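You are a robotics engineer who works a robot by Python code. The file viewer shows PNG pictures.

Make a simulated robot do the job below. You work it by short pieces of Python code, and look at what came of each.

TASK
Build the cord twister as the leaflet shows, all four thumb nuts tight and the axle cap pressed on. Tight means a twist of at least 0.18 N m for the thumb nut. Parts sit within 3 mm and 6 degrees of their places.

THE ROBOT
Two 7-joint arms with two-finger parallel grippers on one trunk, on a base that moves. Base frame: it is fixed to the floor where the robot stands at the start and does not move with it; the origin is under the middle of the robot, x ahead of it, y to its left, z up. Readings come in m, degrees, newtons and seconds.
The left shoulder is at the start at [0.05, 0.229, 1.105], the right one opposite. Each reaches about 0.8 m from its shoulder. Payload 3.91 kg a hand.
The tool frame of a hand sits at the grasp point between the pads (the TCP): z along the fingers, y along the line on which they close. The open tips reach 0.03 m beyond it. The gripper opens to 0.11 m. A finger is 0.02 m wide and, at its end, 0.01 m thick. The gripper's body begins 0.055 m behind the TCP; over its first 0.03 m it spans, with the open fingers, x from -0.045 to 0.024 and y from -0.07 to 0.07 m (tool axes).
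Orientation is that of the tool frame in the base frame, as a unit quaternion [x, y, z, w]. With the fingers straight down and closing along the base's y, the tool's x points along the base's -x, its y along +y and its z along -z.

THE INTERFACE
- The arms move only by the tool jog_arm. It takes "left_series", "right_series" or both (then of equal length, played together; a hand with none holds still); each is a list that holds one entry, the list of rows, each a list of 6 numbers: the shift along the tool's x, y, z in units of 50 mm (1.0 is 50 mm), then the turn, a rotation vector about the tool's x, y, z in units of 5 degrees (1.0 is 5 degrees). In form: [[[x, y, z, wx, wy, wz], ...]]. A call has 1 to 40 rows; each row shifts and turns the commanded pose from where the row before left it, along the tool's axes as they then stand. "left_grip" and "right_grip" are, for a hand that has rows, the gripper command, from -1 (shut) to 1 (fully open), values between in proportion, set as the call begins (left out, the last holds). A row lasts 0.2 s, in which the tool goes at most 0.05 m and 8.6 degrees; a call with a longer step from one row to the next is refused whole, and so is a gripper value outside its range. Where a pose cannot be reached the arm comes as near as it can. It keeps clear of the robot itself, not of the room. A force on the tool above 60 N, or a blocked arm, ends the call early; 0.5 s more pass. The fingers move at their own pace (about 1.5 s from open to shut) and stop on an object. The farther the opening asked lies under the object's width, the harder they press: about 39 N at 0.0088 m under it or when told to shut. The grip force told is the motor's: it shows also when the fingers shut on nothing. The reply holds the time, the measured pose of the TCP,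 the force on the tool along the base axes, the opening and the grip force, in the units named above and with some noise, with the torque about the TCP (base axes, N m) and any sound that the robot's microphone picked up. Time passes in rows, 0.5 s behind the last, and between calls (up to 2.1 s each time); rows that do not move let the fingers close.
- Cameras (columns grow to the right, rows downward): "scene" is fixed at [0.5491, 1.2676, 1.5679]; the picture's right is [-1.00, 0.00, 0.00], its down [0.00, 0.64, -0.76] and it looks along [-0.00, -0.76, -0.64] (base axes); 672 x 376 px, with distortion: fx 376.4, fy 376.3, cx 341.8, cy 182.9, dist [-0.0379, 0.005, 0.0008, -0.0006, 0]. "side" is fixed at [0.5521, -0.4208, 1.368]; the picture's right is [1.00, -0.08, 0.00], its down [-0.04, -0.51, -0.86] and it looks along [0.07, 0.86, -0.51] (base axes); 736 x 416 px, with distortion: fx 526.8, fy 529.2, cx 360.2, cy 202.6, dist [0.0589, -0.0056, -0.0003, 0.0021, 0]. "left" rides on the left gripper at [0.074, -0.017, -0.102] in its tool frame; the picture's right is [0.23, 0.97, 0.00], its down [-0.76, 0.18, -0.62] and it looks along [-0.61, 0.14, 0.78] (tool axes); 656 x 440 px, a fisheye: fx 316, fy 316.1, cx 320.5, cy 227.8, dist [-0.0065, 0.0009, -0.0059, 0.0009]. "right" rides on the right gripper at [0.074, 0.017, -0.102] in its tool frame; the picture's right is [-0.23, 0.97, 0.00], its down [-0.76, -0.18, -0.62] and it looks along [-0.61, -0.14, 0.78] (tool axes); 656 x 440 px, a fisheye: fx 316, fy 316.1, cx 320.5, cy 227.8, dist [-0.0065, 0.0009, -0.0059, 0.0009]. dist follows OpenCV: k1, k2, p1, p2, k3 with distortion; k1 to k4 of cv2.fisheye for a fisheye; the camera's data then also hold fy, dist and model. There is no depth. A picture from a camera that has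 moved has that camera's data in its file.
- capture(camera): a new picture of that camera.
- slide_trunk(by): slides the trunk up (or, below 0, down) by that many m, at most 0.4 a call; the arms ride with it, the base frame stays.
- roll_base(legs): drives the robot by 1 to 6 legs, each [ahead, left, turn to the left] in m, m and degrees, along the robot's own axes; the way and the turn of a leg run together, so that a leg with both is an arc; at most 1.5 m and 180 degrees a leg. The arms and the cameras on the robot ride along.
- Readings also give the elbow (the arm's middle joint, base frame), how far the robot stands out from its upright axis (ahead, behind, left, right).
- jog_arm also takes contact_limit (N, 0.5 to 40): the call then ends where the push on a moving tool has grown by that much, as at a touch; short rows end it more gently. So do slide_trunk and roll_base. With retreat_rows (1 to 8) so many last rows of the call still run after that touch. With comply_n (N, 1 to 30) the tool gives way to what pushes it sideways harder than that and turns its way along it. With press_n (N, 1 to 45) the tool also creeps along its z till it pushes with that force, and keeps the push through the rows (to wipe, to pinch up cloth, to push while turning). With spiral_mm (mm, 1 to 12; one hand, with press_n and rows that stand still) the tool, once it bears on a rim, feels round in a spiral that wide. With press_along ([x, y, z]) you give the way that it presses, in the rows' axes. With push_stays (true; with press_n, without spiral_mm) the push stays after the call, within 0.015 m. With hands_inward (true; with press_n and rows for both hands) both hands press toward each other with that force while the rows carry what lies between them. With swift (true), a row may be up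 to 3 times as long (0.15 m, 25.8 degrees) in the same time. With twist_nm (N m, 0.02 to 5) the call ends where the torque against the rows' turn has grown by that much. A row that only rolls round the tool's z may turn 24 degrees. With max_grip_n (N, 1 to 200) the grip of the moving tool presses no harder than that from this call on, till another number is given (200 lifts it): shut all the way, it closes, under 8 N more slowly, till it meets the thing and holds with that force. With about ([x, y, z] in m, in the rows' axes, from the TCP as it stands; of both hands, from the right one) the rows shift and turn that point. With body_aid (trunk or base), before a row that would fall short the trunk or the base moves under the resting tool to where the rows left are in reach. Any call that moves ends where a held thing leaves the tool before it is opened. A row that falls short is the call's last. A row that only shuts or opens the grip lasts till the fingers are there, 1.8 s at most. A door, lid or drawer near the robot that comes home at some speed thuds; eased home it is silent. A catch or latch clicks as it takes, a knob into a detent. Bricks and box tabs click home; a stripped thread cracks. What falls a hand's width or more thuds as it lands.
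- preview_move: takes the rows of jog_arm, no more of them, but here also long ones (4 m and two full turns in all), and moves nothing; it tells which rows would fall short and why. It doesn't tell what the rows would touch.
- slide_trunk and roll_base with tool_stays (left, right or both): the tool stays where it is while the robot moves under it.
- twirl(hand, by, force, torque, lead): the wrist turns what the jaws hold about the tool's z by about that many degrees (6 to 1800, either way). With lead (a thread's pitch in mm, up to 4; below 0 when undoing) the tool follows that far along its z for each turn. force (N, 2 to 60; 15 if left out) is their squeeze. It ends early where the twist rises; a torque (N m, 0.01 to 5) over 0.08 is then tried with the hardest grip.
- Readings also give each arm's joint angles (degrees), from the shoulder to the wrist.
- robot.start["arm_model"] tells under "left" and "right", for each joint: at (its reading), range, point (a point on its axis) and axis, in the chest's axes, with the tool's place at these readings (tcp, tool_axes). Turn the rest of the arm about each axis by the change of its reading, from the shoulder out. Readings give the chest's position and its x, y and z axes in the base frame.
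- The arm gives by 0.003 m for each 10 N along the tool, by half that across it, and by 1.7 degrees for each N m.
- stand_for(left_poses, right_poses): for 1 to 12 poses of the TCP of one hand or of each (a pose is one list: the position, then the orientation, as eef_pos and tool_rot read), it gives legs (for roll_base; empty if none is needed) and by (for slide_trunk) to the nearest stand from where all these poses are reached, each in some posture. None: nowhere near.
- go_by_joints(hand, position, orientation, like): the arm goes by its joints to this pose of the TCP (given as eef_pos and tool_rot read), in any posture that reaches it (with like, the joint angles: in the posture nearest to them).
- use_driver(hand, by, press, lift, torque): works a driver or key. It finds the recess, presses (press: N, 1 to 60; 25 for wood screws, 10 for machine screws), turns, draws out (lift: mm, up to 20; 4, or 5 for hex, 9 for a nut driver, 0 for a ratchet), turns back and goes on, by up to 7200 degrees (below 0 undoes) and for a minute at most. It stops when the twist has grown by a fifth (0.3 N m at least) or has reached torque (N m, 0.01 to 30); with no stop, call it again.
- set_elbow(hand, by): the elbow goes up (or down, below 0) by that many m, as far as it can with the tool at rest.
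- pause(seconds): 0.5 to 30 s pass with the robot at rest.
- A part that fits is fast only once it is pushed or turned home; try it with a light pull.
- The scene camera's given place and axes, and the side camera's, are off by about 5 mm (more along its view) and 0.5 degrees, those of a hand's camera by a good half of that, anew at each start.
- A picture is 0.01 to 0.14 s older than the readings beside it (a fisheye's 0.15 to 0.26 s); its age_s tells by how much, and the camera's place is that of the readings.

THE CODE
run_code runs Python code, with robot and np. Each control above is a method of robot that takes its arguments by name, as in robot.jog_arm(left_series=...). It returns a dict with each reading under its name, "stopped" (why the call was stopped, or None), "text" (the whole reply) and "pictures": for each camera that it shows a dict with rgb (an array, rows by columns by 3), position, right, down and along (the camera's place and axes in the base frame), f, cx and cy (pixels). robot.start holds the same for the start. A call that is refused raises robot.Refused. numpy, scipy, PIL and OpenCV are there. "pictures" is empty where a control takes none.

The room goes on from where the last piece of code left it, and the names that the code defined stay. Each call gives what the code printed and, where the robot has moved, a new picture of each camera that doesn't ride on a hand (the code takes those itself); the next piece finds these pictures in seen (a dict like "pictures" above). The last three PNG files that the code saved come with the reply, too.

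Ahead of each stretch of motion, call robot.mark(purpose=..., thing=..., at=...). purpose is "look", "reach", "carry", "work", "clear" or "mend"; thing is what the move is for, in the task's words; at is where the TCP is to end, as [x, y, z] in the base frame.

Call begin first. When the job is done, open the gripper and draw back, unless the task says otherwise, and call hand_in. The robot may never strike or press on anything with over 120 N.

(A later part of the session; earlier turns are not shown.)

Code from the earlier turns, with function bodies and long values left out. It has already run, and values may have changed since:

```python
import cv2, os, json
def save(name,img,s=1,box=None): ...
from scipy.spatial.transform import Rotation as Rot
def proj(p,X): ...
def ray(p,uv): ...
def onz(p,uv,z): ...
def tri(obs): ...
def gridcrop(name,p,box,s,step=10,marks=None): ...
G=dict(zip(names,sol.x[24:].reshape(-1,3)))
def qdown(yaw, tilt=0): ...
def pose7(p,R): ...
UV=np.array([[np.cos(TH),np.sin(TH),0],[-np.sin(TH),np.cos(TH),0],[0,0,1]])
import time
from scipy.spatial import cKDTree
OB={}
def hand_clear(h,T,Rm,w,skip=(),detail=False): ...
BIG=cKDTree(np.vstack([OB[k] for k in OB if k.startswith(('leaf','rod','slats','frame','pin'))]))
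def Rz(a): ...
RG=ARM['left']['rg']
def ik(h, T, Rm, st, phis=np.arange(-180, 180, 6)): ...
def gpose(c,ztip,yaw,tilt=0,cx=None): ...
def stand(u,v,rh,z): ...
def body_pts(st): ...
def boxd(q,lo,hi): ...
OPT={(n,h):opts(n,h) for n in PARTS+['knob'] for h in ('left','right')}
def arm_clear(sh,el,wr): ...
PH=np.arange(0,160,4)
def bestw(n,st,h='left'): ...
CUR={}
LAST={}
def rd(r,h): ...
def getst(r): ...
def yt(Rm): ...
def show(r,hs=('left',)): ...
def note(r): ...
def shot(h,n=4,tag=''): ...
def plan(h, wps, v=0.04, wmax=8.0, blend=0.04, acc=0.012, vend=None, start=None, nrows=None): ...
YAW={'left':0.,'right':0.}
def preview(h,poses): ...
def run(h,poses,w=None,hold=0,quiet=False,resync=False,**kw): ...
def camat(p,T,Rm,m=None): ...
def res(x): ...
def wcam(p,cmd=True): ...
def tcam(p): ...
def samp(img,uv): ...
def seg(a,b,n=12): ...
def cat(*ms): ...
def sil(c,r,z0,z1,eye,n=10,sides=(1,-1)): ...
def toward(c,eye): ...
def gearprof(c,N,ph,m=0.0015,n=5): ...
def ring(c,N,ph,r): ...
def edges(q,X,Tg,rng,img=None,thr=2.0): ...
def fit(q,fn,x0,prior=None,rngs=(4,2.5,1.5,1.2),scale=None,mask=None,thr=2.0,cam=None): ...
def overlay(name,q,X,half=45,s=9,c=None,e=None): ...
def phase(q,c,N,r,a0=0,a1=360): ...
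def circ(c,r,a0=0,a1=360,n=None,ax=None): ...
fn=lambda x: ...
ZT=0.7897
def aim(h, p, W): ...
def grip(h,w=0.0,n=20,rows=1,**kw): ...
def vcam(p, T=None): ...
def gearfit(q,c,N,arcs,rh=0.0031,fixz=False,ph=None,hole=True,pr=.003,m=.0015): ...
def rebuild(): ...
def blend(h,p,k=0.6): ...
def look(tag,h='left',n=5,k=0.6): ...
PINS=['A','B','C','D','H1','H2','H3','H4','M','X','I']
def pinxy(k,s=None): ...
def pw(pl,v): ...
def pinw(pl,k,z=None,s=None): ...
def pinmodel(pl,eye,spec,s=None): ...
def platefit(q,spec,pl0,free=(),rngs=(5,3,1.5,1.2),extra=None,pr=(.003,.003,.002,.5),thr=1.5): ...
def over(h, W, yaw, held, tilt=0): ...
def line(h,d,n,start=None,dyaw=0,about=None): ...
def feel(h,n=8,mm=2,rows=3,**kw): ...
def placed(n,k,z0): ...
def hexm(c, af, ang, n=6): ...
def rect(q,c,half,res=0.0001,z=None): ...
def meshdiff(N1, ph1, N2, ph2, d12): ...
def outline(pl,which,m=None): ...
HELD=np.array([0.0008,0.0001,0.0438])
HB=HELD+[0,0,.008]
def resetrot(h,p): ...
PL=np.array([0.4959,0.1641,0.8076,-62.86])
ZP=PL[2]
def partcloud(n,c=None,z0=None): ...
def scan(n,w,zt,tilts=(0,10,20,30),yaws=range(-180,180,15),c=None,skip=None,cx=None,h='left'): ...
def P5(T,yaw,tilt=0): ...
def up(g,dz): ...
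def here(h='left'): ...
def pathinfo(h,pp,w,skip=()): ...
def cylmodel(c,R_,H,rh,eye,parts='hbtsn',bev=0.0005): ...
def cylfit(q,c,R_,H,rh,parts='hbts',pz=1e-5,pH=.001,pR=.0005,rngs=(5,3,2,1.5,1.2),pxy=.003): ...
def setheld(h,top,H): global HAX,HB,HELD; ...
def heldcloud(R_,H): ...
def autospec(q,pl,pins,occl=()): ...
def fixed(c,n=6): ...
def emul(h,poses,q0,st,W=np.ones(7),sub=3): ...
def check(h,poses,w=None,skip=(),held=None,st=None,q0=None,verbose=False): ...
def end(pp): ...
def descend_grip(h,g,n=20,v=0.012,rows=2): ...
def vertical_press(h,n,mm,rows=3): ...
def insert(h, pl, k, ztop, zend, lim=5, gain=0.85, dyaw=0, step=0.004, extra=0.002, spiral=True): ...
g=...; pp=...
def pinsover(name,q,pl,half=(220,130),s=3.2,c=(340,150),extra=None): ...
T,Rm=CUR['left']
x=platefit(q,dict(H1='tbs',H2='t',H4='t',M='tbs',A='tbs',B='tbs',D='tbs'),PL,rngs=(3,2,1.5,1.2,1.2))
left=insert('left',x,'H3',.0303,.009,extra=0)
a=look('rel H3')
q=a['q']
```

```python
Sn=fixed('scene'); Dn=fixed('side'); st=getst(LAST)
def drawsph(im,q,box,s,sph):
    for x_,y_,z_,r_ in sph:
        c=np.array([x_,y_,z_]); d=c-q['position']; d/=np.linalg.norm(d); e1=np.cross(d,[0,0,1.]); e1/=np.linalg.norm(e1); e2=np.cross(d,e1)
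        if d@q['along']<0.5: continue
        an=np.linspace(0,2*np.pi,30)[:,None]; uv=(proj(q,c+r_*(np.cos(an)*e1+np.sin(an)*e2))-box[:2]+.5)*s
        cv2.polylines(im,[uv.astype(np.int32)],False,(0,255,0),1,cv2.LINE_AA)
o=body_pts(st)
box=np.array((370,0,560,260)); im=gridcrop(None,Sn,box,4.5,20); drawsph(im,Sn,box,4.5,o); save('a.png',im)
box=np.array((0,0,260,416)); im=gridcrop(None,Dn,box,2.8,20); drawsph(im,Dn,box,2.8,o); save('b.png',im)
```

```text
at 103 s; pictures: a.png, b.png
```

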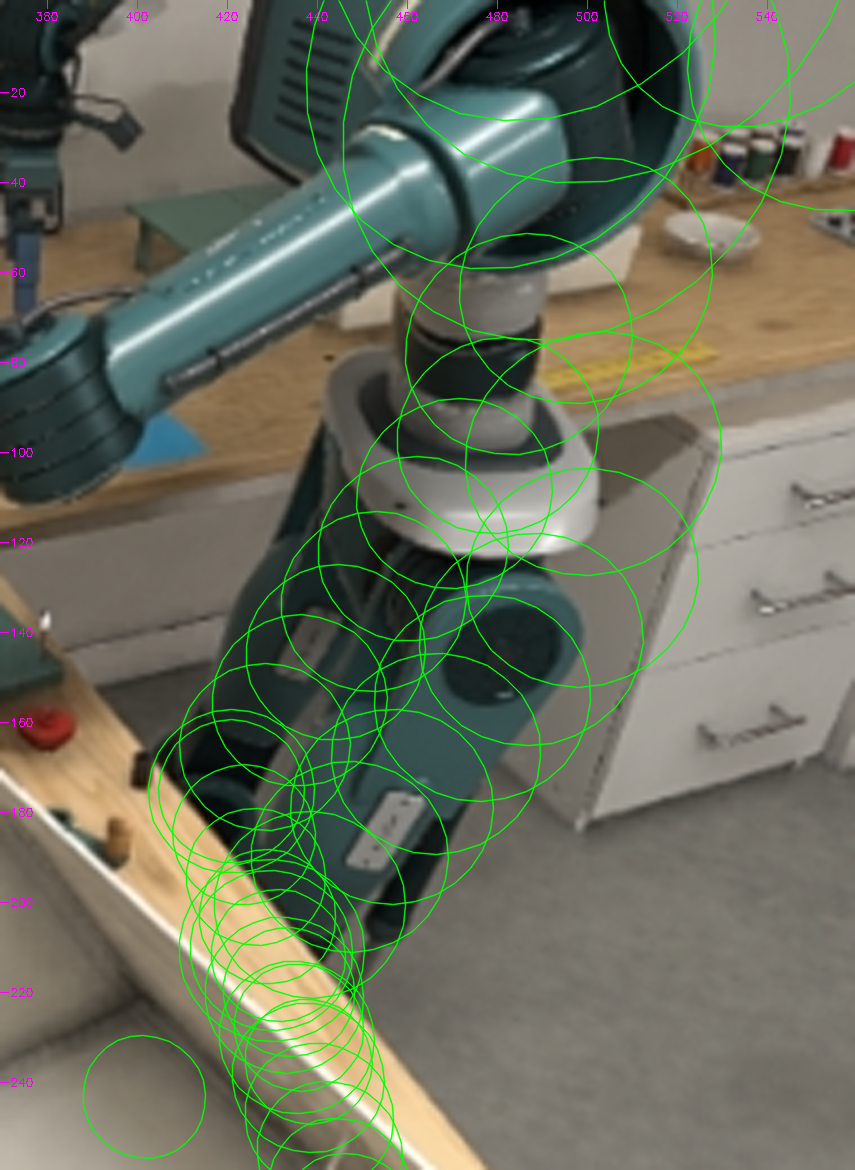

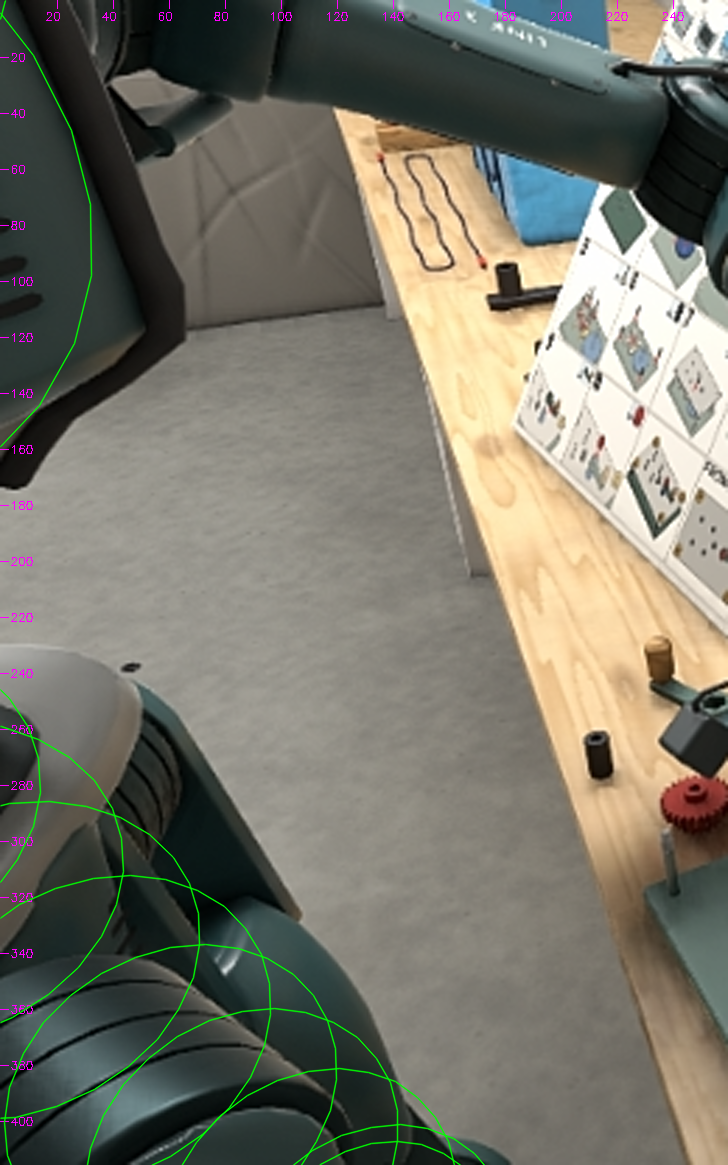

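```python
o3=np.array([st[0],st[1],0])
for nm,(a_,b_) in dict(screw=((458.5,111.5),(46.5,238)),notch=((446.5,176),(107,327)),chest=((421,27),(66,120))).items():
    X,e=tri([(Sn,a_),(Dn,b_)]); print(nm,X-o3,e)
for nm,uv,ys in [('hip axis',(481,144),(0.17,0.2,0.22)),('thigh bulge',(428,182),(0.08,0.11,0.14)),('pelvis L',(485,122),(0.16,0.2))]:
    d=ray(Sn,uv); print(nm,[(Sn['position']+d*(y+st[1]-Sn['position'][1])/d[1]-o3).round(3) for y in ys])
for nm,uv,ys in [('thigh bulge',(120,343),(0.08,0.11,0.14)),('thigh bulge',(140,380),(0.08,0.11,0.14)),('knee',(175,410),(0.11,0.14)),('plate',(60,255),(0.17,0.2))]:
    d=ray(Dn,uv); print(nm,[(Dn['position']+d*(y+st[1]-Dn['position'][1])/d[1]-o3).round(3) for y in ys])
print(LAST['stands out'],o[:,:3].round(2)[:16:2]-o3)
```

```text
screw [0.038  0.1161 0.9534] [[-0.2, 0.1], [-0.6, -0.2]]
notch [0.0484 0.1733 0.7358] [[0.3, -0.1], [0.6, 0.1]]
chest [ 0.168  -0.0115  1.172 ] [[-1.0, 1.0], [-4.3, -2.7]]
hip axis [array([-0.04 ,  0.17 ,  0.866]), array([-0.027,  0.2  ,  0.887]), array([-0.018,  0.22 ,  0.901])]
thigh bulge [array([0.081, 0.08 , 0.629]), array([0.09 , 0.11 , 0.654]), array([0.099, 0.14 , 0.68 ])]
pelvis L [array([-0.038,  0.16 ,  0.942]), array([-0.02 ,  0.2  ,  0.967])]
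thigh bulge [array([0.108, 0.08 , 0.79 ]), array([0.093, 0.11 , 0.761]), array([0.077, 0.14 , 0.731])]
thigh bulge [array([0.121, 0.08 , 0.711]), array([0.106, 0.11 , 0.678]), array([0.091, 0.14 , 0.645])]
knee [array([0.148, 0.11 , 0.602]), array([0.135, 0.14 , 0.565])]
plate [array([0.016, 0.17 , 0.886]), array([-0.001,  0.2  ,  0.865])]
[0.439, 0.295, 0.398, 0.601] [[-0.1067  0.1069  0.89  ]
 [-0.0867  0.1069  0.83  ]
 [-0.0567  0.1069  0.78  ]
 [-0.0367  0.1069  0.72  ]
 [-0.0167  0.1069  0.67  ]
 [ 0.0133  0.1069  0.62  ]
 [ 0.0333  0.1069  0.56  ]
 [ 0.0633  0.1069  0.51  ]]
at 103 s; pictures: none, as the robot has not moved
```

```python
def body_pts(st):
    z=st[3]; hip=np.array([-.035,z-.385]); ank=np.array([-.035,.10])
    dd=hip-ank; n=np.linalg.norm(dd); kn=(hip+ank)/2+np.sqrt(max(.418**2-n*n/4,0))*np.array([1,0])
    o=[]
    for s in (1,-1):
        for t in np.linspace(0,1,14):
            a=hip+(kn-hip)*t; o.append([a[0],s*.11,a[1],.08]); o.append([a[0]+.02,s*.15,a[1],.035]); a=kn+(ank-kn)*t; o.append([a[0],s*.11,a[1],.07])
        o+=[[-.025,s*.105,z-.31,.08],[.04,s*.04,z-.05,.13],[.0,s*.06,z+.05,.14],[.14,s*.11,.05,.07],[-.2,s*.08,z,.1]]
    o.append([-.03,0,z-.2,.08]); o=np.array(o); o[:,:3]=o[:,:3]@Rz(np.radians(st[2])).T+[st[0],st[1],0]; return o
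def body_clear(st):
    o=body_pts(st); q=o[:,:3]@UV.T
    d=np.minimum.reduce([boxd(q,[.423,-.255,.755],[1.08,2,.795]),boxd(q,[.44,-.24,0],[.51,-.17,.79]),boxd(q,[-1,-.9,0],[.42,-.265,.79]),BIG.query(o[:,:3])[0]])
    return (d-o[:,3]).min()
def torso_d(p): return np.minimum(boxd(p,[-.15,-.06,-.08],[.085,.06,.1])-.085,boxd(p,[-.08,0,.25],[0,0,.4])-.11)
BIG=cKDTree(np.vstack([OB[k] for k in OB if k.startswith(('leaf','rod','slats','frame','pin'))]))
def mkopt(n,lst,zt,w):
    o=[]
    for y,t in lst:
        T,Rm=gpose(G[n],ZT+zt,y,t)
        if hand_clear('left',T,Rm,w,skip=(n,))>0.004: o.append((y,t,T,Rm))
    OPT[n,'left']=o; print(n,[(a,b) for a,b,_,_ in o])
mkopt('co4',[(y,t) for t in (12,20) for y in (-15,0,15,30)],.001,.025)
mkopt('g4',[(y,t) for t in (15,25,35) for y in (-15,15,45)],.012,.022)
mkopt('nut3',[(y,t) for t in (15,25,35) for y in (-40,-25,0,20,65,80)],.001,.036)
mkopt('nut2',[(0,0)]+[(y,15) for y in (90,120,150,180,210)],.001,.036)
mkopt('sp3',[(111,0)]+[(y,15) for y in (120,150,180,210)],.006,.025)
mkopt('sp4',[(111,0)]+[(y,15) for y in (120,150,180,210)],.006,.025)
t0=time.time(); RES=[]
FF=['knob','co4','g4','sp4','sp3','pinM','pinA','pinD','nut3','nut4','g2','g3','sp2','nut2','red']
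for z in (1.2,1.257):
  for rh in (-60,-52,-45,-37,-30,-21.4):
    for v in (0.0,0.04,0.08,0.12,0.16,0.2):
        for u in np.arange(0.32,0.18,-0.005):
            st=stand(u,v,rh,z); bc=body_clear(st)
            if bc>0.018: break
        RES.append((round(float(u),3),v,rh,z,np.array([bestw(n,st)[0] for n in FF])))
print(FF,time.time()-t0)
for r in sorted(RES,key=lambda r:-np.minimum(r[-1],30).sum())[:16]: print(r)
```

```text
co4 [(-15, 12), (0, 12), (15, 12), (30, 12), (-15, 20), (0, 20), (15, 20), (30, 20)]
g4 [(-15, 15), (15, 15), (45, 15), (-15, 25), (15, 25), (45, 25), (-15, 35), (15, 35), (45, 35)]
nut3 [(-25, 15), (20, 15), (65, 15), (-40, 25), (20, 25), (65, 25), (80, 25), (20, 35)]
nut2 [(0, 0), (90, 15), (120, 15), (150, 15), (180, 15), (210, 15)]
sp3 [(111, 0), (120, 15), (150, 15), (180, 15), (210, 15)]
sp4 [(111, 0), (120, 15), (150, 15), (180, 15), (210, 15)]
['knob', 'co4', 'g4', 'sp4', 'sp3', 'pinM', 'pinA', 'pinD', 'nut3', 'nut4', 'g2', 'g3', 'sp2', 'nut2', 'red'] 29.161483764648438
(0.25, 0.0, -30, 1.257, array([ 48,   0, 116,  20,  12, 100,  72, 104,  68, 116, 108,  48,  40,  12,  92]))
(0.23, 0.2, -45, 1.257, array([ 48,  56,  44,  12,   8,  92,  76, 112,   0,   0,  48,  48,  44,  32,  44]))
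(0.23, 0.08, -45, 1.257, array([ 28,   0,  96,  16,   4,  76,  68, 104,  72, 120,  68,  44,  36,   0,  56]))
(0.23, 0.16, -45, 1.257, array([ 48,  60,  48,  12,   8,  80,  68, 120,   0,   0,  48,  44,  40,  28,  44]))
(0.22, 0.2, -60, 1.257, array([ 32,  68,  96,   0,   0,  72,  64, 116,  84,   0,  48,  44,  40,  16,  44]))
(0.24, 0.04, -37, 1.257, array([ 48,   0, 112,   0,   0,  84,  68, 104,  72, 116,  80,  44,  36,   8,  68]))
(0.25, 0.08, -30, 1.257, array([ 48,   0,  56,  24,  20,  92,  76, 104,   0,   0,  68,  44,  36,  24,  52]))
(0.22, 0.16, -60, 1.257, array([ 32,  64, 124,   0,   0,  68,  68, 104,  80,   0,  52,  40,  36,   4,  44]))
(0.225, 0.12, -52, 1.257, array([ 24,   0, 128,   0,   0,  72,  68, 104,  80, 120,  60,  40,  32,   8,  48]))
(0.225, 0.16, -52, 1.257, array([ 24,  64,  96,   0,   0,  72,  64, 120,  84,   0,  52,  44,  40,   8,  44]))
(0.25, 0.04, -30, 1.257, array([ 48,   0,  64,  28,  16,  88,  76, 112,   0,   0,  80,  44,  36,  16,  64]))
(0.225, 0.08, -52, 1.257, array([ 28,   0, 108,   0,   0,  72,  68, 100, 104, 120,  72,  40,  32,   0,  60]))
(0.225, 0.2, -52, 1.257, array([ 24,  60,  48,   0,  16,  80,  64, 120,   0,   0,  44,  44,  40,  16,  44]))
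(0.24, 0.0, -37, 1.257, array([ 52,   0, 128,  24,   0,  92,   0, 100,  68, 116, 104,  44,  40,   0,  96]))
(0.245, 0.2, -37, 1.2, array([32, 32, 20,  0,  8, 76, 76, 36,  0,  0, 36, 40, 36, 24, 36]))
(0.25, 0.12, -30, 1.257, array([ 52,   0,   0,  28,  24, 100,  80,  88,   0,   0,  60,  48,  40,  24,  52]))
at 103 s; pictures: none, as the robot has not moved
```

```python
def ride(T,Rm,st0,st1):
    Q=Rz(np.radians(st1[2]-st0[2])); return Q@(T-[st0[0],st0[1],st0[3]])+[st1[0],st1[1],st1[3]],Q@Rm
def arc(st0,st1):
    th=np.radians(st1[2]-st0[2]); d=(Rz(-np.radians(st0[2]))@[st1[0]-st0[0],st1[1]-st0[1],0]); b=Rz(-th/2)@d/np.sinc(th/2/np.pi)
    mids=[]
    for t in np.linspace(0,1,9):
        p=Rz(np.radians(st0[2]))@(Rz(th*t/2)@b*t*np.sinc(th*t/2/np.pi)); mids.append((st0[0]+p[0],st0[1]+p[1],st0[2]+np.degrees(th)*t,st0[3]))
    return [float(b[0]),float(b[1]),float(np.degrees(th))],mids
st0=getst(LAST); F1=stand(0.222,0.175,-51,st0[3]); leg,mids=arc(st0,F1); print(np.round(F1,3),leg,[round(body_clear(m),3) for m in mids])
for n in ['g1','sp1','nut1','crank','cap']: print(n,[bestw(n,s_)[:2] for s_ in (F1,stand(.25,.12,-30,st0[3]),stand(.225,.08,-52,st0[3]))])
hh=here(); pA=plan('left',[up(hh,0.08),(0.56,0.22,1.05,12,0)],blend=0.05); qA=check('left',pA,skip=('co3','pinH3'))
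print([round(hand_clear('left',*ride(*end(pA),st0,m),.025),3) for m in mids])
TB,RB=ride(*end(pA),st0,F1); print(TB)
g=P5(gpose(G['co4'],ZT+.0008,-10,13)[0],-10,13)
pB=plan('left',[(0.76,0.40,1.07,-12,6),(g[0]-.02,g[1]-0.03,1.02,-10,13),up(g,0.035)],start=(TB,RB),blend=[0.1,0.07],vend=0.008)
qB=check('left',pB+plan('left',[g],start=end(pB),v=.012),skip=('co4',),st=F1,q0=qA,verbose=True)
```

```text
[  0.143   0.244 -29.6     1.259] [-0.032958860058221635, 0.14905386251744723, -29.600000000000005] [np.float64(0.074), np.float64(0.089), np.float64(0.097), np.float64(0.087), np.float64(0.077), np.float64(0.065), np.float64(0.052), np.float64(0.038), np.float64(0.024)]
g1 [(92, (56, 156)), (104, (56, 156)), (80, (80, 156))]
sp1 [(28, (80, 156)), (36, (80, 156)), (0, None)]
nut1 [(92, (68, 156)), (104, (56, 156)), (68, (92, 156))]
crank [(76, (60, 156)), (80, (64, 156)), (96, (24, 152))]
cap [(24, (52, 72)), (24, (48, 68)), (8, (152, 156))]
rows 9 hand [('blue', (9, 0)), ('pinH2', (21, 1)), ('pinX', (57, 3)), ('wall', (431, 8))] arm 97 mm @0 joint 6 margin 25 @8 short 0.0 maxstep 4 end q [ 85.  38. -88. 109.  86. -90.  83.]
[np.float64(0.431), np.float64(0.431), np.float64(0.431), np.float64(0.432), np.float64(0.434), np.float64(0.436), np.float64(0.439), np.float64(0.442), np.float64(0.445)]
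[0.5736 0.1452 1.05  ]
rows 28 hand [('slats1', (12, 24)), ('wall', (36, 19)), ('rod5', (80, 8))] arm 7 mm @27 joint 4 margin 6 @27 short 12.2 maxstep 10 end q [ 45.  59. -98.   8. 147. -54. -48.]
[[  85.   39.  -88.  109.   86.  -90.   82.  141.]
 [  86.   42.  -88.  110.   86.  -90.   80.  135.]
 [  86.   47.  -88.  111.   86.  -90.   77.  128.]
 [  86.   53.  -87.  111.   86.  -90.   72.  124.]
 [  86.   58.  -87.  110.   86.  -89.   67.  124.]
 [  86.   63.  -87.  109.   85.  -89.   61.  126.]
 [  86.   67.  -87.  106.   85.  -88.   55.  128.]
 [  86.   70.  -86.  103.   85.  -87.   49.  129.]
 [  86.   74.  -86.  100.   85.  -86.   43.  129.]
 [  86.   78.  -86.   98.   85.  -85.   38.  129.]
 [  85.   81.  -87.   95.   85.  -83.   32.  129.]
 [  85.   85.  -87.   93.   86.  -80.   26.  129.]
 [  84.   88.  -88.   90.   87.  -78.   21.  130.]
 [  83.   91.  -88.   86.   88.  -75.   15.  131.]
 [  82.   93.  -89.   82.   90.  -73.    8.  116.]
 [  82.   94.  -90.   76.   92.  -70.    1.  101.]
 [  80.   94.  -92.   69.   96.  -67.   -6.   87.]
 [  78.   92.  -96.   61.  102.  -62.  -13.   74.]
 [  74.   87. -100.   53.  111.  -56.  -20.   64.]
 [  68.   82. -103.   45.  120.  -52.  -26.   58.]
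 [  62.   77. -104.   37.  129.  -50.  -32.   53.]
 [  56.   72. -102.   28.  136.  -51.  -38.   50.]
 [  53.   67. -100.   20.  140.  -53.  -42.   48.]
 [  50.   64.  -99.   13.  142.  -55.  -45.   34.]
 [  49.   63.  -99.   11.  144.  -55.  -46.   27.]
 [  48.   61. -100.    9.  146.  -55.  -47.   19.]
 [  46.   60.  -99.    8.  147.  -54.  -47.   11.]
 [  45.   59.  -98.    8.  147.  -54.  -48.    8.]]
at 103 s; pictures: none, as the robot has not moved
```

```python
def reachtest(st,q0,T0,R0_,g,via,skip,w=.025):
    p=plan('left',via+[up(g,0.035),g],start=(T0,R0_),blend=0.07); o=emul('left',p,q0,st)
    ac=min(arm_clear(k[1][1],k[1][3],k[1][5])[0] for k in o); return round(ac*1000),o[-1][0].round(0)[:4].tolist(),round(max(k[2] for k in o)*1000,1)
for (u,v,rh) in [(0.222,0.175,-51),(0.222,0.21,-51),(0.222,0.25,-51),(0.218,0.21,-60),(0.218,0.25,-60)]:
    s_=stand(u,v,rh,st0[3]); TB,RB=ride(*end(pA),st0,s_); print((u,v,rh),round(body_clear(s_),3))
    for y,t in [(10,13),(15,20)]:
        g=P5(gpose(G['co4'],ZT+.0008,y,t,.005)[0],y,t); print('   co4',y,t,reachtest(s_,qA,TB,RB,g,[(0.76,0.42,1.07,0,6),(g[0]-.02,g[1]-0.02,1.0,y,t)],('co4',)))
    for y,t in [(10,20),(10,30)]:
        g=P5(gpose(G['g4'],ZT+.011,y,t,.002)[0],y,t); print('   g4',y,t,reachtest(s_,qA,TB,RB,g,[(g[0]-.06,g[1]-0.05,1.0,y,t)],('g4',)))
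```

```text
(0.222, 0.175, -51) 0.024
   co4 10 13 (9, [47.0, 59.0, -98.0, 9.0], np.float64(6.2))
   co4 15 20 (48, [50.0, 70.0, -105.0, 33.0], np.float64(0.1))
   g4 10 20 (46, [62.0, 36.0, -85.0, 14.0], np.float64(0.1))
   g4 10 30 (30, [61.0, 48.0, -94.0, 41.0], np.float64(0.0))
(0.222, 0.21, -51) 0.024
   co4 10 13 (6, [49.0, 56.0, -92.0, 8.0], np.float64(0.6))
   co4 15 20 (52, [52.0, 69.0, -102.0, 37.0], np.float64(0.1))
   g4 10 20 (48, [63.0, 31.0, -89.0, 9.0], np.float64(10.1))
   g4 10 30 (21, [61.0, 41.0, -92.0, 33.0], np.float64(0.0))
(0.222, 0.25, -51) 0.024
   co4 10 13 (24, [52.0, 58.0, -91.0, 20.0], np.float64(0.1))
   co4 15 20 (53, [53.0, 67.0, -99.0, 40.0], np.float64(0.1))
   g4 10 20 (38, [64.0, 27.0, -83.0, 8.0], np.float64(24.7))
   g4 10 30 (20, [62.0, 25.0, -85.0, 7.0], np.float64(0.7))
(0.218, 0.21, -60) 0.021
   co4 10 13 (32, [40.0, 69.0, -110.0, 18.0], np.float64(0.1))
   co4 15 20 (76, [53.0, 77.0, -125.0, 39.0], np.float64(0.1))
   g4 10 20 (44, [59.0, 50.0, -89.0, 27.0], np.float64(0.1))
   g4 10 30 (45, [60.0, 58.0, -97.0, 46.0], np.float64(0.1))
(0.218, 0.25, -60) 0.021
   co4 10 13 (50, [48.0, 70.0, -112.0, 27.0], np.float64(0.1))
   co4 15 20 (76, [55.0, 77.0, -119.0, 44.0], np.float64(0.1))
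   g4 10 20 (42, [60.0, 38.0, -83.0, 9.0], np.float64(4.0))
   g4 10 30 (30, [60.0, 50.0, -94.0, 37.0], np.float64(0.1))
at 103 s; pictures: none, as the robot has not moved
```

```python
F1=stand(0.216,0.20,-58,st0[3]); leg,mids=arc(st0,F1); print(np.round(F1,3),leg,[round(float(body_clear(m)),3) for m in mids])
g=P5(gpose(G['co4'],ZT+.0008,15,18,.005)[0],15,18)
robot.mark(purpose='reach',thing='brass collar',at=g[:3].tolist())
r=run('left',pA)
def drive(F):
    s0=getst(LAST); leg,mids=arc(s0,F); r=note(robot.roll_base(legs=[leg])); s1=getst(r)
    for h in ('left','right'):
        CUR[h]=rd(r,h); y=yt(CUR[h][1])[0]; YAW[h]=y+360*np.round((YAW[h]+s1[2]-s0[2]-y)/360)
    show(r,('left','right')); print('stand',np.round(s1,4),'wanted',np.round(F,4),(UV@[s1[0],s1[1],0]).round(3),'clear',round(body_clear(s1),3)); return r
r=drive(F1)
```

```text
[  0.128   0.265 -36.6     1.259] [-0.06318585834678103, 0.16330184538404968, -36.6] [0.074, 0.091, 0.1, 0.09, 0.08, 0.068, 0.054, 0.04, 0.024]
t105.1 l [0.5617 0.2198 1.05  ] ytr [11.9 -0.3  0.3] err [ 1.7 -0.2  0. ] F [-0.5, -0.3, 0.1] M [-0.01, -0.01, 0.05] w 0.0245 0.0 q [85.6, 37.9, -88.2, 108.3, 86.6, -90.4, 82.2] phi 92.0 stop: None
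   >> left joints allow a turn about the tool's z of: [250.0, -90.0]
t110.9 l [0.561  0.1628 1.0499] ytr [-7.3 -0.2  0.2] err [0. 0. 0.] F [-0.9, 0.1, -0.5] M [0.02, -0.02, -0.02] w 0.0245 0.0 q [85.6, 37.8, -88.2, 108.2, 86.6, -90.4, 82.3] phi 93.0 stop: stopped in leg 1: the robot was blocked (the scanner: something stands in the base's way); the commanded pose is now the measured one
t110.9 r [ 0.2667 -0.2207  0.9567] ytr [-19.3   0.1  -0.1] err [0. 0. 0.] F [-0.5, 0.6, 0.1] M [0.0, 0.0, 0.0] w 0.1102 0.1 q [70.2, 88.0, -97.0, 135.1, -110.1, 71.9, -129.6] phi 79.0 stop: stopped in leg 1: the robot was blocked (the scanner: something stands in the base's way); the commanded pose is now the measured one
   >> stops so far: 1
   >> stopped in leg 1: the robot was blocked (the scanner: something stands in the base's way); the commanded pose is now the measured one
stand [  0.1192   0.1809 -19.2268   1.2588] wanted [  0.1281   0.265  -36.6      1.2589] [0.177 0.125 0.   ] clear 0.077
at 111 s; pictures: scene, side
```

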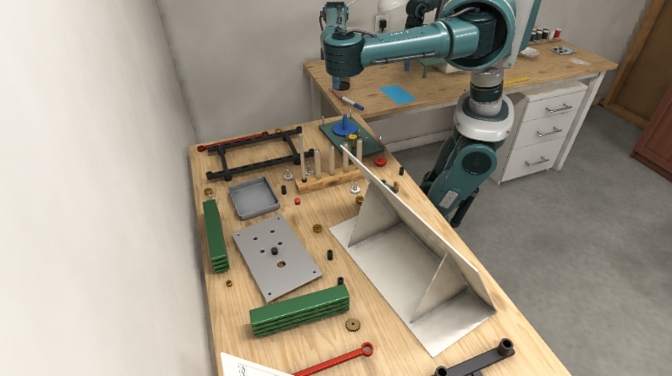

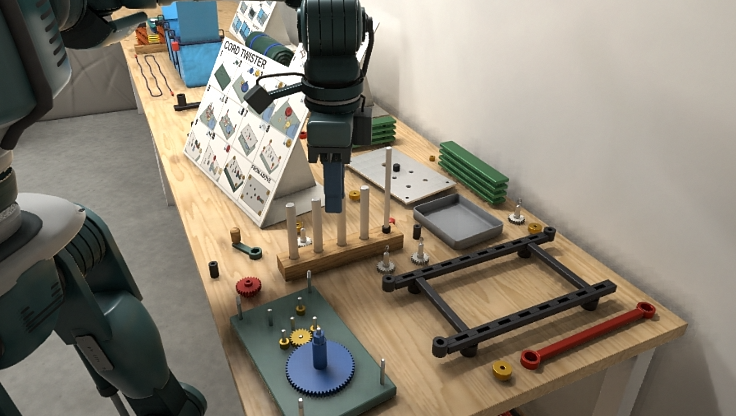

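```python
print(LAST['text'])
b=shot('right',4,'blocked'); save('a.png',b['rgb'],2)
def sf(lp,rp=None):
    r=robot.stand_for(left_poses=lp,**({'right_poses':rp} if rp else {})); s_=list(getst(LAST)); 
    if r is None or r.get('legs') is None: return r
    for l in r['legs']:
        p=Rz(np.radians(s_[2]))@[l[0],l[1],0]; s_[0]+=p[0]; s_[1]+=p[1]; s_[2]+=l[2]
    s_[3]+=r['by']; uv=UV@[s_[0],s_[1],0]
    return r['legs'],r['by'],'u %.3f v %.3f rh %.0f z %.3f'%(uv[0],uv[1],s_[2]-21.4,s_[3]),round(float(body_clear(s_)),3)
for n,y,t in [('co4',15,18),('co4',25,30),('co4',25,45),('g4',10,20),('g4',10,35),('nut3',20,35),('knob',0,0),('sp2',0,0),('nut4',0,0)]:
    T,Rm=gpose(G[n],ZT+.01,y,t); print(n,y,t,sf([pose7(T,Rot.from_matrix(Rm))]))
```

```text
clock: 110.9
left_eef_pos: [0.561, 0.1628, 1.0499]
left_tool_rot: [0.064, 0.998, 0.002, -0.002]
left_contact_force: [-0.9, 0.1, -0.5]
left_moment: [0.02, -0.02, -0.02]
left_gripper_width: 0.0245
left_gripper_force: 0.0
left_joint angles: [85.6, 37.8, -88.2, 108.2, 86.6, -90.4, 82.3]
left_elbow: [0.5401, 0.4627, 1.2387]
right_eef_pos: [0.2667, -0.2207, 0.9567]
right_tool_rot: [0.168, 0.986, -0.001, 0.001]
right_contact_force: [-0.5, 0.6, 0.1]
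right_moment: [0.0, 0.0, 0.0]
right_gripper_width: 0.1102
right_gripper_force: 0.1
right_joint angles: [70.2, 88.0, -97.0, 135.1, -110.1, 71.9, -129.6]
right_elbow: [0.0154, -0.3514, 1.2449]
trunk travel left (down, up): [-0.479, 0.024]
robot x, y, heading: [0.1189, 0.1811, -19.0]
stands out: [0.473, 0.295, 0.461, 0.601]
chest position: [0.1192, 0.1809, 1.2588]
chest axes: [[0.9442, -0.3293, 0.0], [0.3293, 0.9442, 0.0], [0.0, 0.0, 1.0]]
stops so far: 1
stopped in leg 1: the robot was blocked (the scanner: something stands in the base's way); the commanded pose is now the measured one
co4 15 18 ([[-0.075, 0.15, 0.0], [0.0, 0.0, -15.0]], -0.2, 'u 0.218 v 0.288 rh -56 z 1.059', 0.053)
co4 25 30 ([[-0.075, 0.15, 0.0], [0.0, 0.0, -15.0]], -0.2, 'u 0.218 v 0.288 rh -56 z 1.059', 0.053)
co4 25 45 ([[0.0, 0.075, 0.0]], -0.2, 'u 0.226 v 0.182 rh -41 z 1.059', 0.044)
g4 10 20 ([[0.075, 0.0, 0.0], [0.0, 0.0, -30.0]], -0.4, 'u 0.234 v 0.076 rh -71 z 0.859', -0.08)
g4 10 35 ([[0.075, 0.0, 0.0], [0.0, 0.0, -30.0]], -0.4, 'u 0.234 v 0.076 rh -71 z 0.859', -0.08)
nut3 20 35 ([[0.075, 0.0, 0.0], [0.0, 0.0, -30.0]], -0.4, 'u 0.234 v 0.076 rh -71 z 0.859', -0.08)
knob 0 0 ([[0.0, 0.075, 0.0]], -0.2, 'u 0.226 v 0.182 rh -41 z 1.059', 0.044)
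sp2 0 0 ([], -0.2, 'u 0.177 v 0.125 rh -41 z 1.059', 0.051)
nut4 0 0 ([[0.075, -0.075, 0.0], [0.0, 0.0, -15.0]], -0.2, 'u 0.185 v 0.019 rh -56 z 1.059', -0.08)
at 111 s; pictures: scene, side, a.png
```

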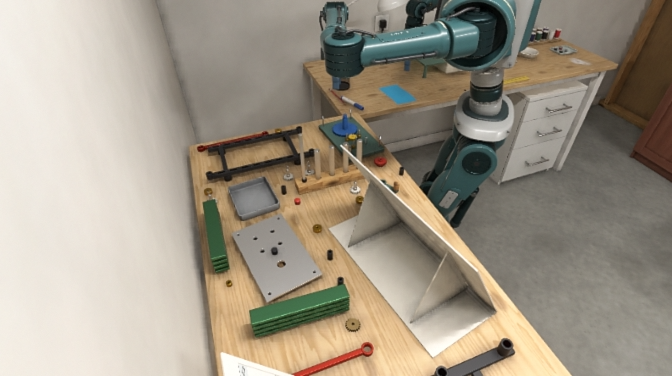

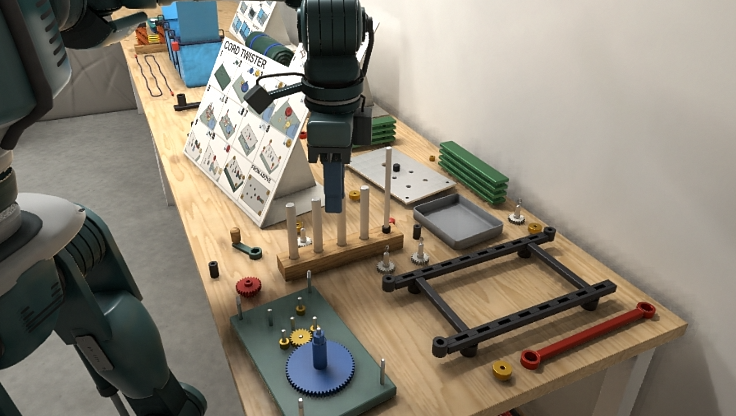

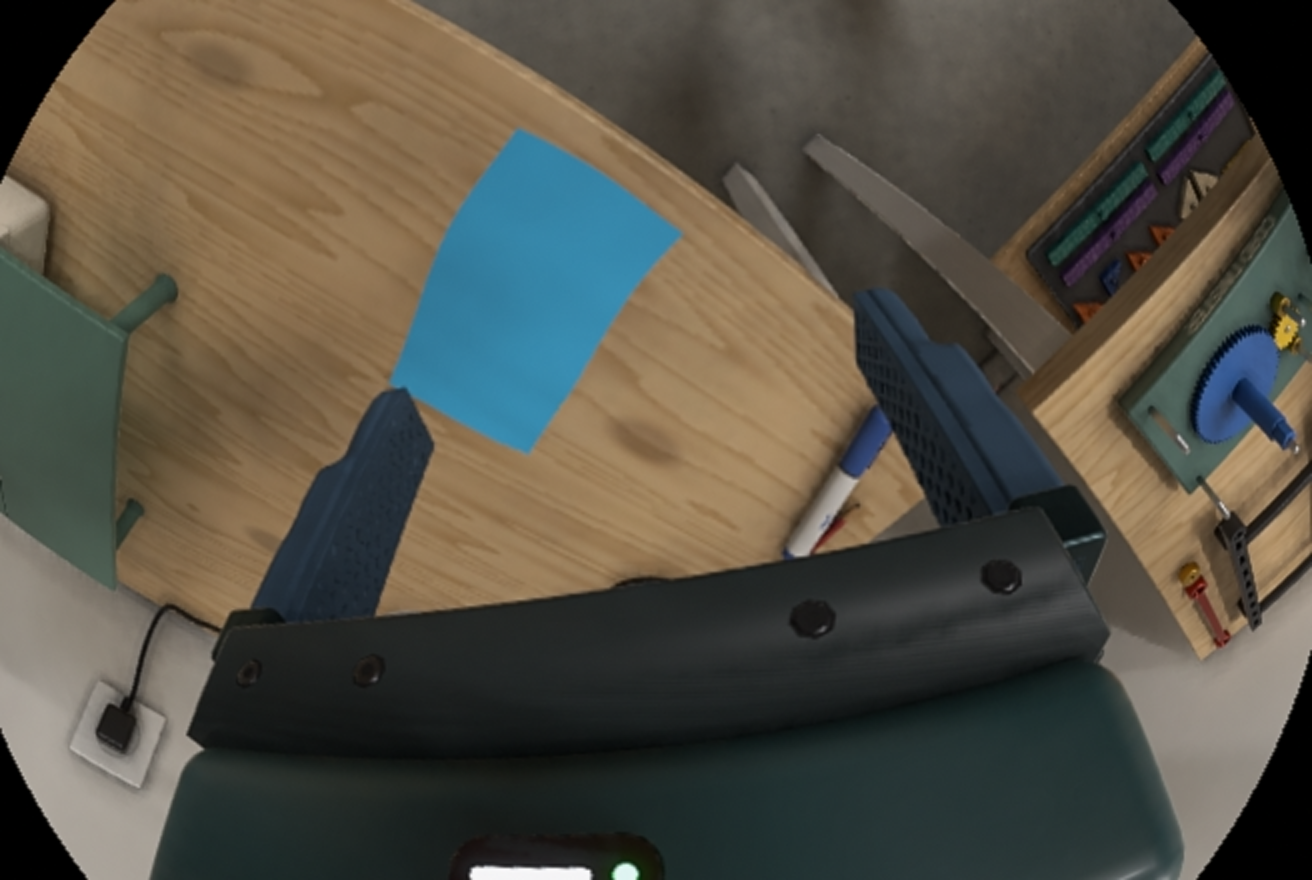

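```python
for z in (1.25,1.1,0.95):
  for u in (0.85,0.9,0.95,1.0):
    for v in (0.1,0.3):
        T=UV.T@[u,v,z]; print(z,u,v,sf([pose7(T,qdown(21,0))]))
qb=wcam(b,False)
for uv in [(497,131),(600,20),(408,72)]: print([(UV@onz(qb,uv,z)).round(2) for z in (0,0.2,0.3,0.4)])
```

```text
1.25 0.85 0.1 ([[0.0, 0.0, -60.0]], 0.0, 'u 0.177 v 0.125 rh -101 z 1.259', 0.057)
1.25 0.85 0.3 ([], 0.0, 'u 0.177 v 0.125 rh -41 z 1.259', 0.077)
1.25 0.9 0.1 ([[0.825, -0.15, 0.0], [0.0, 0.0, 15.0]], 0.0, 'u 0.705 v -0.526 rh -26 z 1.259', 0.088)
1.25 0.9 0.3 ([[-0.075, 0.075, 0.0], [0.0, 0.0, -30.0]], 0.0, 'u 0.169 v 0.231 rh -71 z 1.259', 0.065)
1.25 0.95 0.1 ([[0.825, -0.15, 0.0], [0.0, 0.0, 15.0]], 0.0, 'u 0.705 v -0.526 rh -26 z 1.259', 0.088)
1.25 0.95 0.3 ([[-0.075, 0.075, 0.0], [0.0, 0.0, -30.0]], 0.0, 'u 0.169 v 0.231 rh -71 z 1.259', 0.065)
1.25 1.0 0.1 ([[0.825, -0.15, 0.0], [0.0, 0.0, 15.0]], 0.0, 'u 0.705 v -0.526 rh -26 z 1.259', 0.088)
1.25 1.0 0.3 {'stopped': None, 'text': 'legs: None\nby: None', 'legs': None, 'by': None, 'pictures': {}}
1.1 0.85 0.1 ([[0.0, 0.0, -15.0]], -0.1, 'u 0.177 v 0.125 rh -56 z 1.159', 0.072)
1.1 0.85 0.3 ([], 0.0, 'u 0.177 v 0.125 rh -41 z 1.259', 0.077)
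1.1 0.9 0.1 ([[0.0, 0.0, -30.0]], -0.1, 'u 0.177 v 0.125 rh -71 z 1.159', 0.065)
1.1 0.9 0.3 ([[0.0, 0.075, 0.0]], -0.1, 'u 0.226 v 0.182 rh -41 z 1.159', 0.044)
1.1 0.95 0.1 ([[0.0, 0.075, 0.0], [0.0, 0.0, -60.0]], -0.1, 'u 0.226 v 0.182 rh -101 z 1.159', 0.003)
1.1 0.95 0.3 ([[-0.075, 0.15, 0.0], [0.0, 0.0, -30.0]], -0.1, 'u 0.218 v 0.288 rh -71 z 1.159', 0.026)
1.1 1.0 0.1 ([[0.825, -0.15, 0.0], [0.0, 0.0, 15.0]], 0.0, 'u 0.705 v -0.526 rh -26 z 1.259', 0.088)
1.1 1.0 0.3 ([[-0.075, 0.15, 0.0], [0.0, 0.0, -30.0]], -0.1, 'u 0.218 v 0.288 rh -71 z 1.159', 0.026)
0.95 0.85 0.1 ([[0.0, 0.075, 0.0]], -0.1, 'u 0.226 v 0.182 rh -41 z 1.159', 0.044)
0.95 0.85 0.3 ([], -0.1, 'u 0.177 v 0.125 rh -41 z 1.159', 0.086)
0.95 0.9 0.1 ([[0.0, 0.0, -30.0]], -0.1, 'u 0.177 v 0.125 rh -71 z 1.159', 0.065)
0.95 0.9 0.3 ([[0.0, 0.075, 0.0]], -0.1, 'u 0.226 v 0.182 rh -41 z 1.159', 0.044)
0.95 0.95 0.1 ([[0.0, 0.075, 0.0], [0.0, 0.0, -60.0]], -0.1, 'u 0.226 v 0.182 rh -101 z 1.159', 0.003)
0.95 0.95 0.3 ([[-0.075, 0.15, 0.0], [0.0, 0.0, -30.0]], -0.1, 'u 0.218 v 0.288 rh -71 z 1.159', 0.026)
0.95 1.0 0.1 ([[0.825, -0.15, 0.0], [0.0, 0.0, 15.0]], 0.0, 'u 0.705 v -0.526 rh -26 z 1.259', 0.088)
0.95 1.0 0.3 ([[-0.075, 0.15, 0.0], [0.0, 0.0, -30.0]], -0.1, 'u 0.218 v 0.288 rh -71 z 1.159', 0.026)
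[array([ 0.9 , -0.12,  0.  ]), array([ 0.76, -0.14,  0.2 ]), array([ 0.68, -0.15,  0.3 ]), array([ 0.61, -0.17,  0.4 ])]
[array([0.91, 0.63, 0.  ]), array([0.76, 0.47, 0.2 ]), array([0.69, 0.38, 0.3 ]), array([0.61, 0.3 , 0.4 ])]
[array([ 0.47, -0.21,  0.  ]), array([ 0.41, -0.21,  0.2 ]), array([ 0.37, -0.22,  0.3 ]), array([ 0.34, -0.22,  0.4 ])]
at 111 s; pictures: scene, side
```

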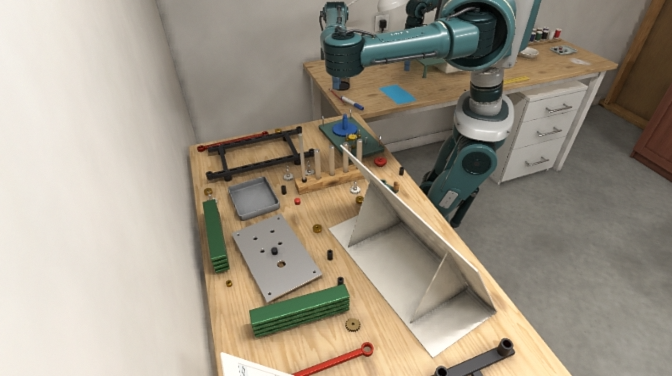

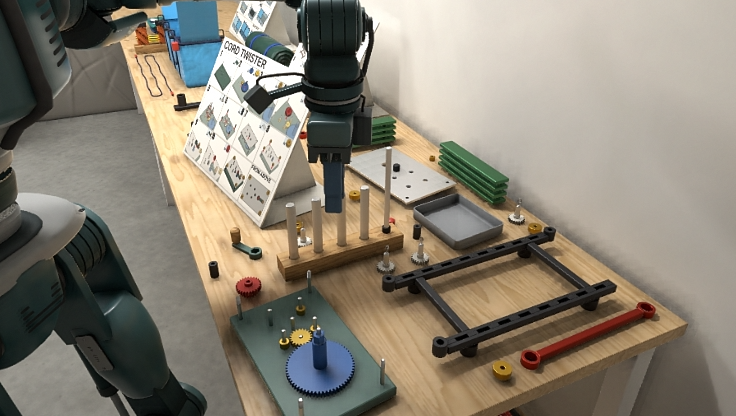

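```python
def window(h,T,Rm,st,cmin=0.012):
    r=ik(h,T,Rm,st,PH)
    if r is None or r['d']>0.6: return 0,None
    q=r['q']; mg=np.minimum(q-RG[:,0],RG[:,1]-q)[...,:6].min(2); ok=((mg>4)&(q[...,2]<-30)&(q[...,5]<0)&(q[...,0]>10)).any(0)
    if not ok.any(): return 0,None
    tt=np.linspace(0,1,6)[:,None,None]; fo=r['elb']+(r['wrb']-r['elb'])*tt
    sc=np.minimum((torso_d(fo)-.06).min(0),torso_d(Rz(np.radians(st[2])).T@(T-Rm[:,2]*.1-[st[0],st[1],st[3]]))-.08)
    ok&=(arm_clear(r['sh'],r['el'],r['wr'])>cmin)&(sc>0.0)
    return int(ok.sum()*4),((int(PH[ok].min()),int(PH[ok].max())) if ok.any() else None)
mkopt('co4',[(y,t) for t in (15,22,30) for y in (-15,15,30)],.001,.025)
mkopt('g4',[(y,t) for t in (15,25,35) for y in (-15,15)],.012,.022)
mkopt('nut3',[(y,t) for t in (15,25,35) for y in (-40,-25,20,65)],.001,.036)
FF=['co4','g4','knob','sp4','sp3','nut2','nut3','nut4','g2','g3','sp2','cap','g1','sp1','red','pinM','pinA','pinD']
t0=time.time(); print(' '*24,' '.join('%4s'%n for n in FF))
for u,z in ((0.175,1.259),(0.225,1.16),(0.225,1.2)):
  for rh in (-41,-55,-70):
    for v in (0.06,0.14,0.22,0.30):
        st=stand(u,v,rh,z); print('%.3f %.2f %3d %.2f     '%(u,v,rh,z),' '.join('%4d'%bestw(n,st)[0] for n in FF))
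print(time.time()-t0)
```

```text
co4 [(-15, 15), (15, 15), (30, 15), (-15, 22), (15, 22), (30, 22), (-15, 30), (15, 30), (30, 30)]
g4 [(-15, 15), (15, 15), (-15, 25), (15, 25), (-15, 35), (15, 35)]
nut3 [(-25, 15), (20, 15), (65, 15), (-40, 25), (20, 25), (65, 25), (20, 35)]
                          co4   g4 knob  sp4  sp3 nut2 nut3 nut4   g2   g3  sp2  cap   g1  sp1  red pinM pinA pinD
0.175 0.06 -41 1.26         0    0    0    0   12    4    0    0   72   52   52   24   12   24   44   92   72  116
0.175 0.14 -41 1.26         0    0   52   24   20   16    0    0   88   48   44   20   36   44   68  112  104  120
0.175 0.22 -41 1.26         0    0   56   32   28   24    0    0  104   56   44   16   72   52   84  116  116   60
0.175 0.30 -41 1.26         0    0   60   36   32   32    0    0  116    0    0   12   52   72  112  120  120    0
0.175 0.06 -55 1.26         0   80   32    8   12    4    0  104   20   40   24    4   20   12   20   56    0   96
0.175 0.14 -55 1.26         0   92   36   20   12    8    0    0   44   44   40   20    0   28   36   88   56  116
0.175 0.22 -55 1.26         0    0   48   28    8   24    0    0   44   48   40   20   28   28   32  112   88  120
0.175 0.30 -55 1.26        52    0   56   16   24   36    0    0   48   56   40   24   32   32   56  116  116    0
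0.175 0.06 -70 1.26         0   44    0    0    0   32   56   76   24   16   28   64   28    0    4   16    0   84
0.175 0.14 -70 1.26         0   72    0    0   20   28   80   92    4    8    4   20   24    0   20   44   44   96
0.175 0.22 -70 1.26         4   72    4   28   44   20    0    0   32   44   24    0    8   28   28   60   52  112
0.175 0.30 -70 1.26        36    0    4   48   36    4    0    0   44   48   40   24   16   24   36   92   72  116
0.225 0.06 -41 1.16         4   92    4    8    4    0   60  116   16   20   12    0   24    0    0   64    0  100
0.225 0.14 -41 1.16        12   20   12   16    4    0   32    0   20   24   16    0    8    0    0   72   80   96
0.225 0.22 -41 1.16        16    4   20   12    0   12    0    0   28   32   28    8    8    0   36   68   76   80
0.225 0.30 -41 1.16        24    0   28    4   16   24    0    0   28   28   24   16   12   44   44   80   68    0
0.225 0.06 -55 1.16        24   32   40   36   32   24   72   56    8    0   12   16    0    0    0    0    0   92
0.225 0.14 -55 1.16        24   32   36   40   36   24   92  108   12   16    8    0    0    0    0   80    0   96
0.225 0.22 -55 1.16        16   28   20   40   32   20   40    0   24   24   20    4    0    0   32   80   84  100
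0.225 0.30 -55 1.16        20   20    8   40   28   16    0    0   28   32   28   20    0   36   32   68   72  116
0.225 0.06 -70 1.16        12   48   48   16   32   40   40   44   48   44   52   44    0    0    0    0    0   76
0.225 0.14 -70 1.16        52   28   56   44   52   40   64   52   24   24   36   32    0    0    0    0    0   88
0.225 0.22 -70 1.16        52   24   56   56   52   44   76  100    8   12   20   24    0    0    0   48   48   88
0.225 0.30 -70 1.16        44   28   48   60   56   40   32    0   16   20   12    8    0    0   28   76   80   96
0.225 0.06 -41 1.20        20   40   24   12    8    0   76  116   24   28   20    4    4    0    0   56    0  100
0.225 0.14 -41 1.20        28   36   28   16    4    4   52    0   32   36   24    8   20    0   24   68   68  100
0.225 0.22 -41 1.20        28   16   28    8   12   20    0    0   32   36   32   16    8   24   36   68   72   72
0.225 0.30 -41 1.20        32    0   36   16   24   32    0    0   36   36   28   20   16   40   44  124   76    0
0.225 0.06 -55 1.20        12   52   48   40   40   28   84   96    4   12    8   20   48    0    0    0    0   92
0.225 0.14 -55 1.20        32   48   40   48   40   28   60  108   24   24   20    4   12    0    0   68   68   96
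0.225 0.22 -55 1.20        36   36   12   48   36   12   40    0   28   32   28   16    0    0   28   72   72  108
0.225 0.30 -55 1.20        40   28   20   44   28   24    0    0   36   36   40   28    4   28   36   68   68  104
0.225 0.06 -70 1.20         0   32   56    0   44   44   56   56   76   48   52   52   44    0    0    0    0   84
0.225 0.14 -70 1.20        32   28   64   48   56   48   80   72   20   20   36   36    0    0    0   56    0   88
0.225 0.22 -70 1.20        56   48   64   64   56   48   84  104   20   20    4   24   16    0    0   72   72   92
0.225 0.30 -70 1.20        52   44   52   64   60   44   40    0   32   32   28    0    0    0   32   68   68  120
17.638432502746582
at 111 s; pictures: none, as the robot has not moved
```

```python
def W5(u,v,z,yaw,tilt=0): return P5(UV.T@[u,v,z],yaw,tilt)
def sim(st,q0,start,wps,blend=0.06):
    p=plan('left',wps,start=start,blend=blend); o=emul('left',p,q0,st)
    ac=[arm_clear(k[1][1],k[1][3],k[1][5])[0] for k in o]; Q=np.array([k[0] for k in o]); mg=np.minimum(Q-RG[:,0],RG[:,1]-Q); i,j=np.unravel_index(np.argmin(mg),mg.shape)
    Rb=Rz(np.radians(st[2])); oo=np.array([st[0],st[1],st[3]])
    tc=min(min(torso_d((k[1][5]-oo)@Rb)-.05,torso_d((pp_[0]-pp_[1][:,2]*.1-oo)@Rb)-.06) for k,pp_ in zip(o,p))
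    return 'arm%4d@%2d/%2d j%d:%3d torso%4d short%3d q%s'%(min(ac)*1000,np.argmin(ac),len(p),j+1,mg.min(),tc*1000,max(k[2] for k in o)*1000,Q[-1].round(0).astype(int).tolist()),Q[-1],end(p)
def tour(st,items,q0=None,start=None):
    s0=getst(LAST); q=np.array(LAST['left_joint angles']) if q0 is None else q0; start=ride(*CUR['left'],s0,st) if start is None else start
    for nm,wps in items:
        txt,q,start=sim(st,q,start,wps); print('   %-8s'%nm,txt)
    return q,start
def gp(n,zt,y,t=0,cx=None): return P5(gpose(G[n],ZT+zt,y,t,cx)[0],y,t)
def pinp(k,z,y,t=0): return P5(gpose(pinw(PL,k),ZP+z,y,t)[0],y,t)
for cand in [(0.222,0.24,-58,1.165),(0.222,0.22,-68,1.165),(0.222,0.28,-68,1.165)]:
    st=stand(*cand); print(cand,round(body_clear(st),3))
    c4=gp('co4',.001,5,12); g4=gp('g4',.011,-10,22); g3=gp('g3',.011,-10); rd_=gp('red',.008,-60)
    tour(st,[('co4',[W5(.84,.06,.98,-20,6),W5(.97,.33,.97,5,12),up(c4,.08),c4]),
      ('H1',[up(c4,.1),W5(.93,.25,.95,0,12),W5(.84,0.0,.93,-40,12),W5(.62,-.04,.93,-70,12),pinp('H1',.06,-70,12),pinp('H1',.002,-70,12)]),
      ('red',[pinp('H1',.06,-70,12),up(rd_,.06),rd_]),('M',[up(rd_,.07),pinp('M',.06,-63),pinp('M',.01,-63)]),
      ('g4',[pinp('M',.1,-63),W5(.84,-.02,.93,-30,15),up(g4,.09),g4]),('H',[up(g4,.09),W5(.84,-.02,.94,-30,22),pinp('H2',.11,-70,22),pinp('H2',.02,-70,22)]),
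      ('g3',[pinp('H2',.1,-70,22),up(g3,.1)+[0.01,-.03,0,0,0],g3])])
```

```text
(0.222, 0.24, -58, 1.165) 0.03
   co4      arm  28@22/23 j6: 24 torso 204 short  0 q[72, 86, -110, 50, 117, -49, -2]
   H1       arm  20@25/26 j4: 16 torso 110 short  0 q[73, 41, -102, 125, 56, -72, 57]
   red      arm -12@ 7/ 8 j4:  5 torso  69 short  0 q[70, 48, -106, 135, 58, -79, 69]
   M        arm -10@ 0/ 9 j4:  5 torso  69 short  0 q[76, 36, -99, 111, 74, -79, 51]
   g4       arm  -7@19/20 j4: 28 torso 171 short  0 q[70, 59, -89, 46, 88, -50, 16]
   H        arm -11@19/20 j4:  9 torso 124 short  0 q[72, 55, -99, 130, 49, -64, 51]
   g3       arm  -8@ 0/15 j4: 10 torso 124 short  0 q[74, 64, -95, 90, 83, -71, 54]
(0.222, 0.22, -68, 1.165) 0.022
   co4      arm  13@24/25 j3: 10 torso 202 short  0 q[105, 104, -137, 49, 112, -52, -8]
   H1       arm  14@ 0/26 j4:  4 torso  95 short  0 q[72, 56, -105, 136, 50, -72, 65]
   red      arm  38@ 7/ 8 j4: -5 torso  60 short  0 q[72, 61, -115, 145, 50, -76, 78]
   M        arm  40@ 0/ 9 j4: -5 torso  61 short  0 q[83, 51, -109, 124, 72, -72, 60]
   g4       arm  30@19/20 j4: 15 torso 151 short  0 q[79, 79, -111, 59, 98, -41, 18]
   H        arm  31@ 0/20 j4: -1 torso 117 short  0 q[82, 71, -116, 141, 41, -59, 61]
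   g3       arm  17@14/15 j4: -1 torso 117 short  0 q[91, 83, -118, 101, 85, -63, 56]
(0.222, 0.28, -68, 1.165) 0.022
   co4      arm  37@23/24 j3: 18 torso 203 short  0 q[90, 98, -128, 55, 114, -48, 1]
   H1       arm  35@25/26 j4: 16 torso 132 short  0 q[74, 48, -102, 125, 57, -71, 60]
   red      arm  10@ 7/ 8 j4:  5 torso  88 short  0 q[71, 54, -106, 136, 59, -77, 73]
   M        arm  11@ 0/ 9 j4:  5 torso  88 short  0 q[77, 44, -99, 112, 75, -77, 54]
   g4       arm  11@19/20 j4: 28 torso 194 short  0 q[70, 70, -94, 51, 92, -46, 20]
   H        arm   7@19/20 j4:  9 torso 143 short  0 q[73, 62, -101, 131, 48, -63, 55]
   g3       arm   9@ 0/15 j4:  9 torso 143 short  0 q[75, 73, -97, 92, 84, -68, 57]
at 111 s; pictures: none, as the robot has not moved
```

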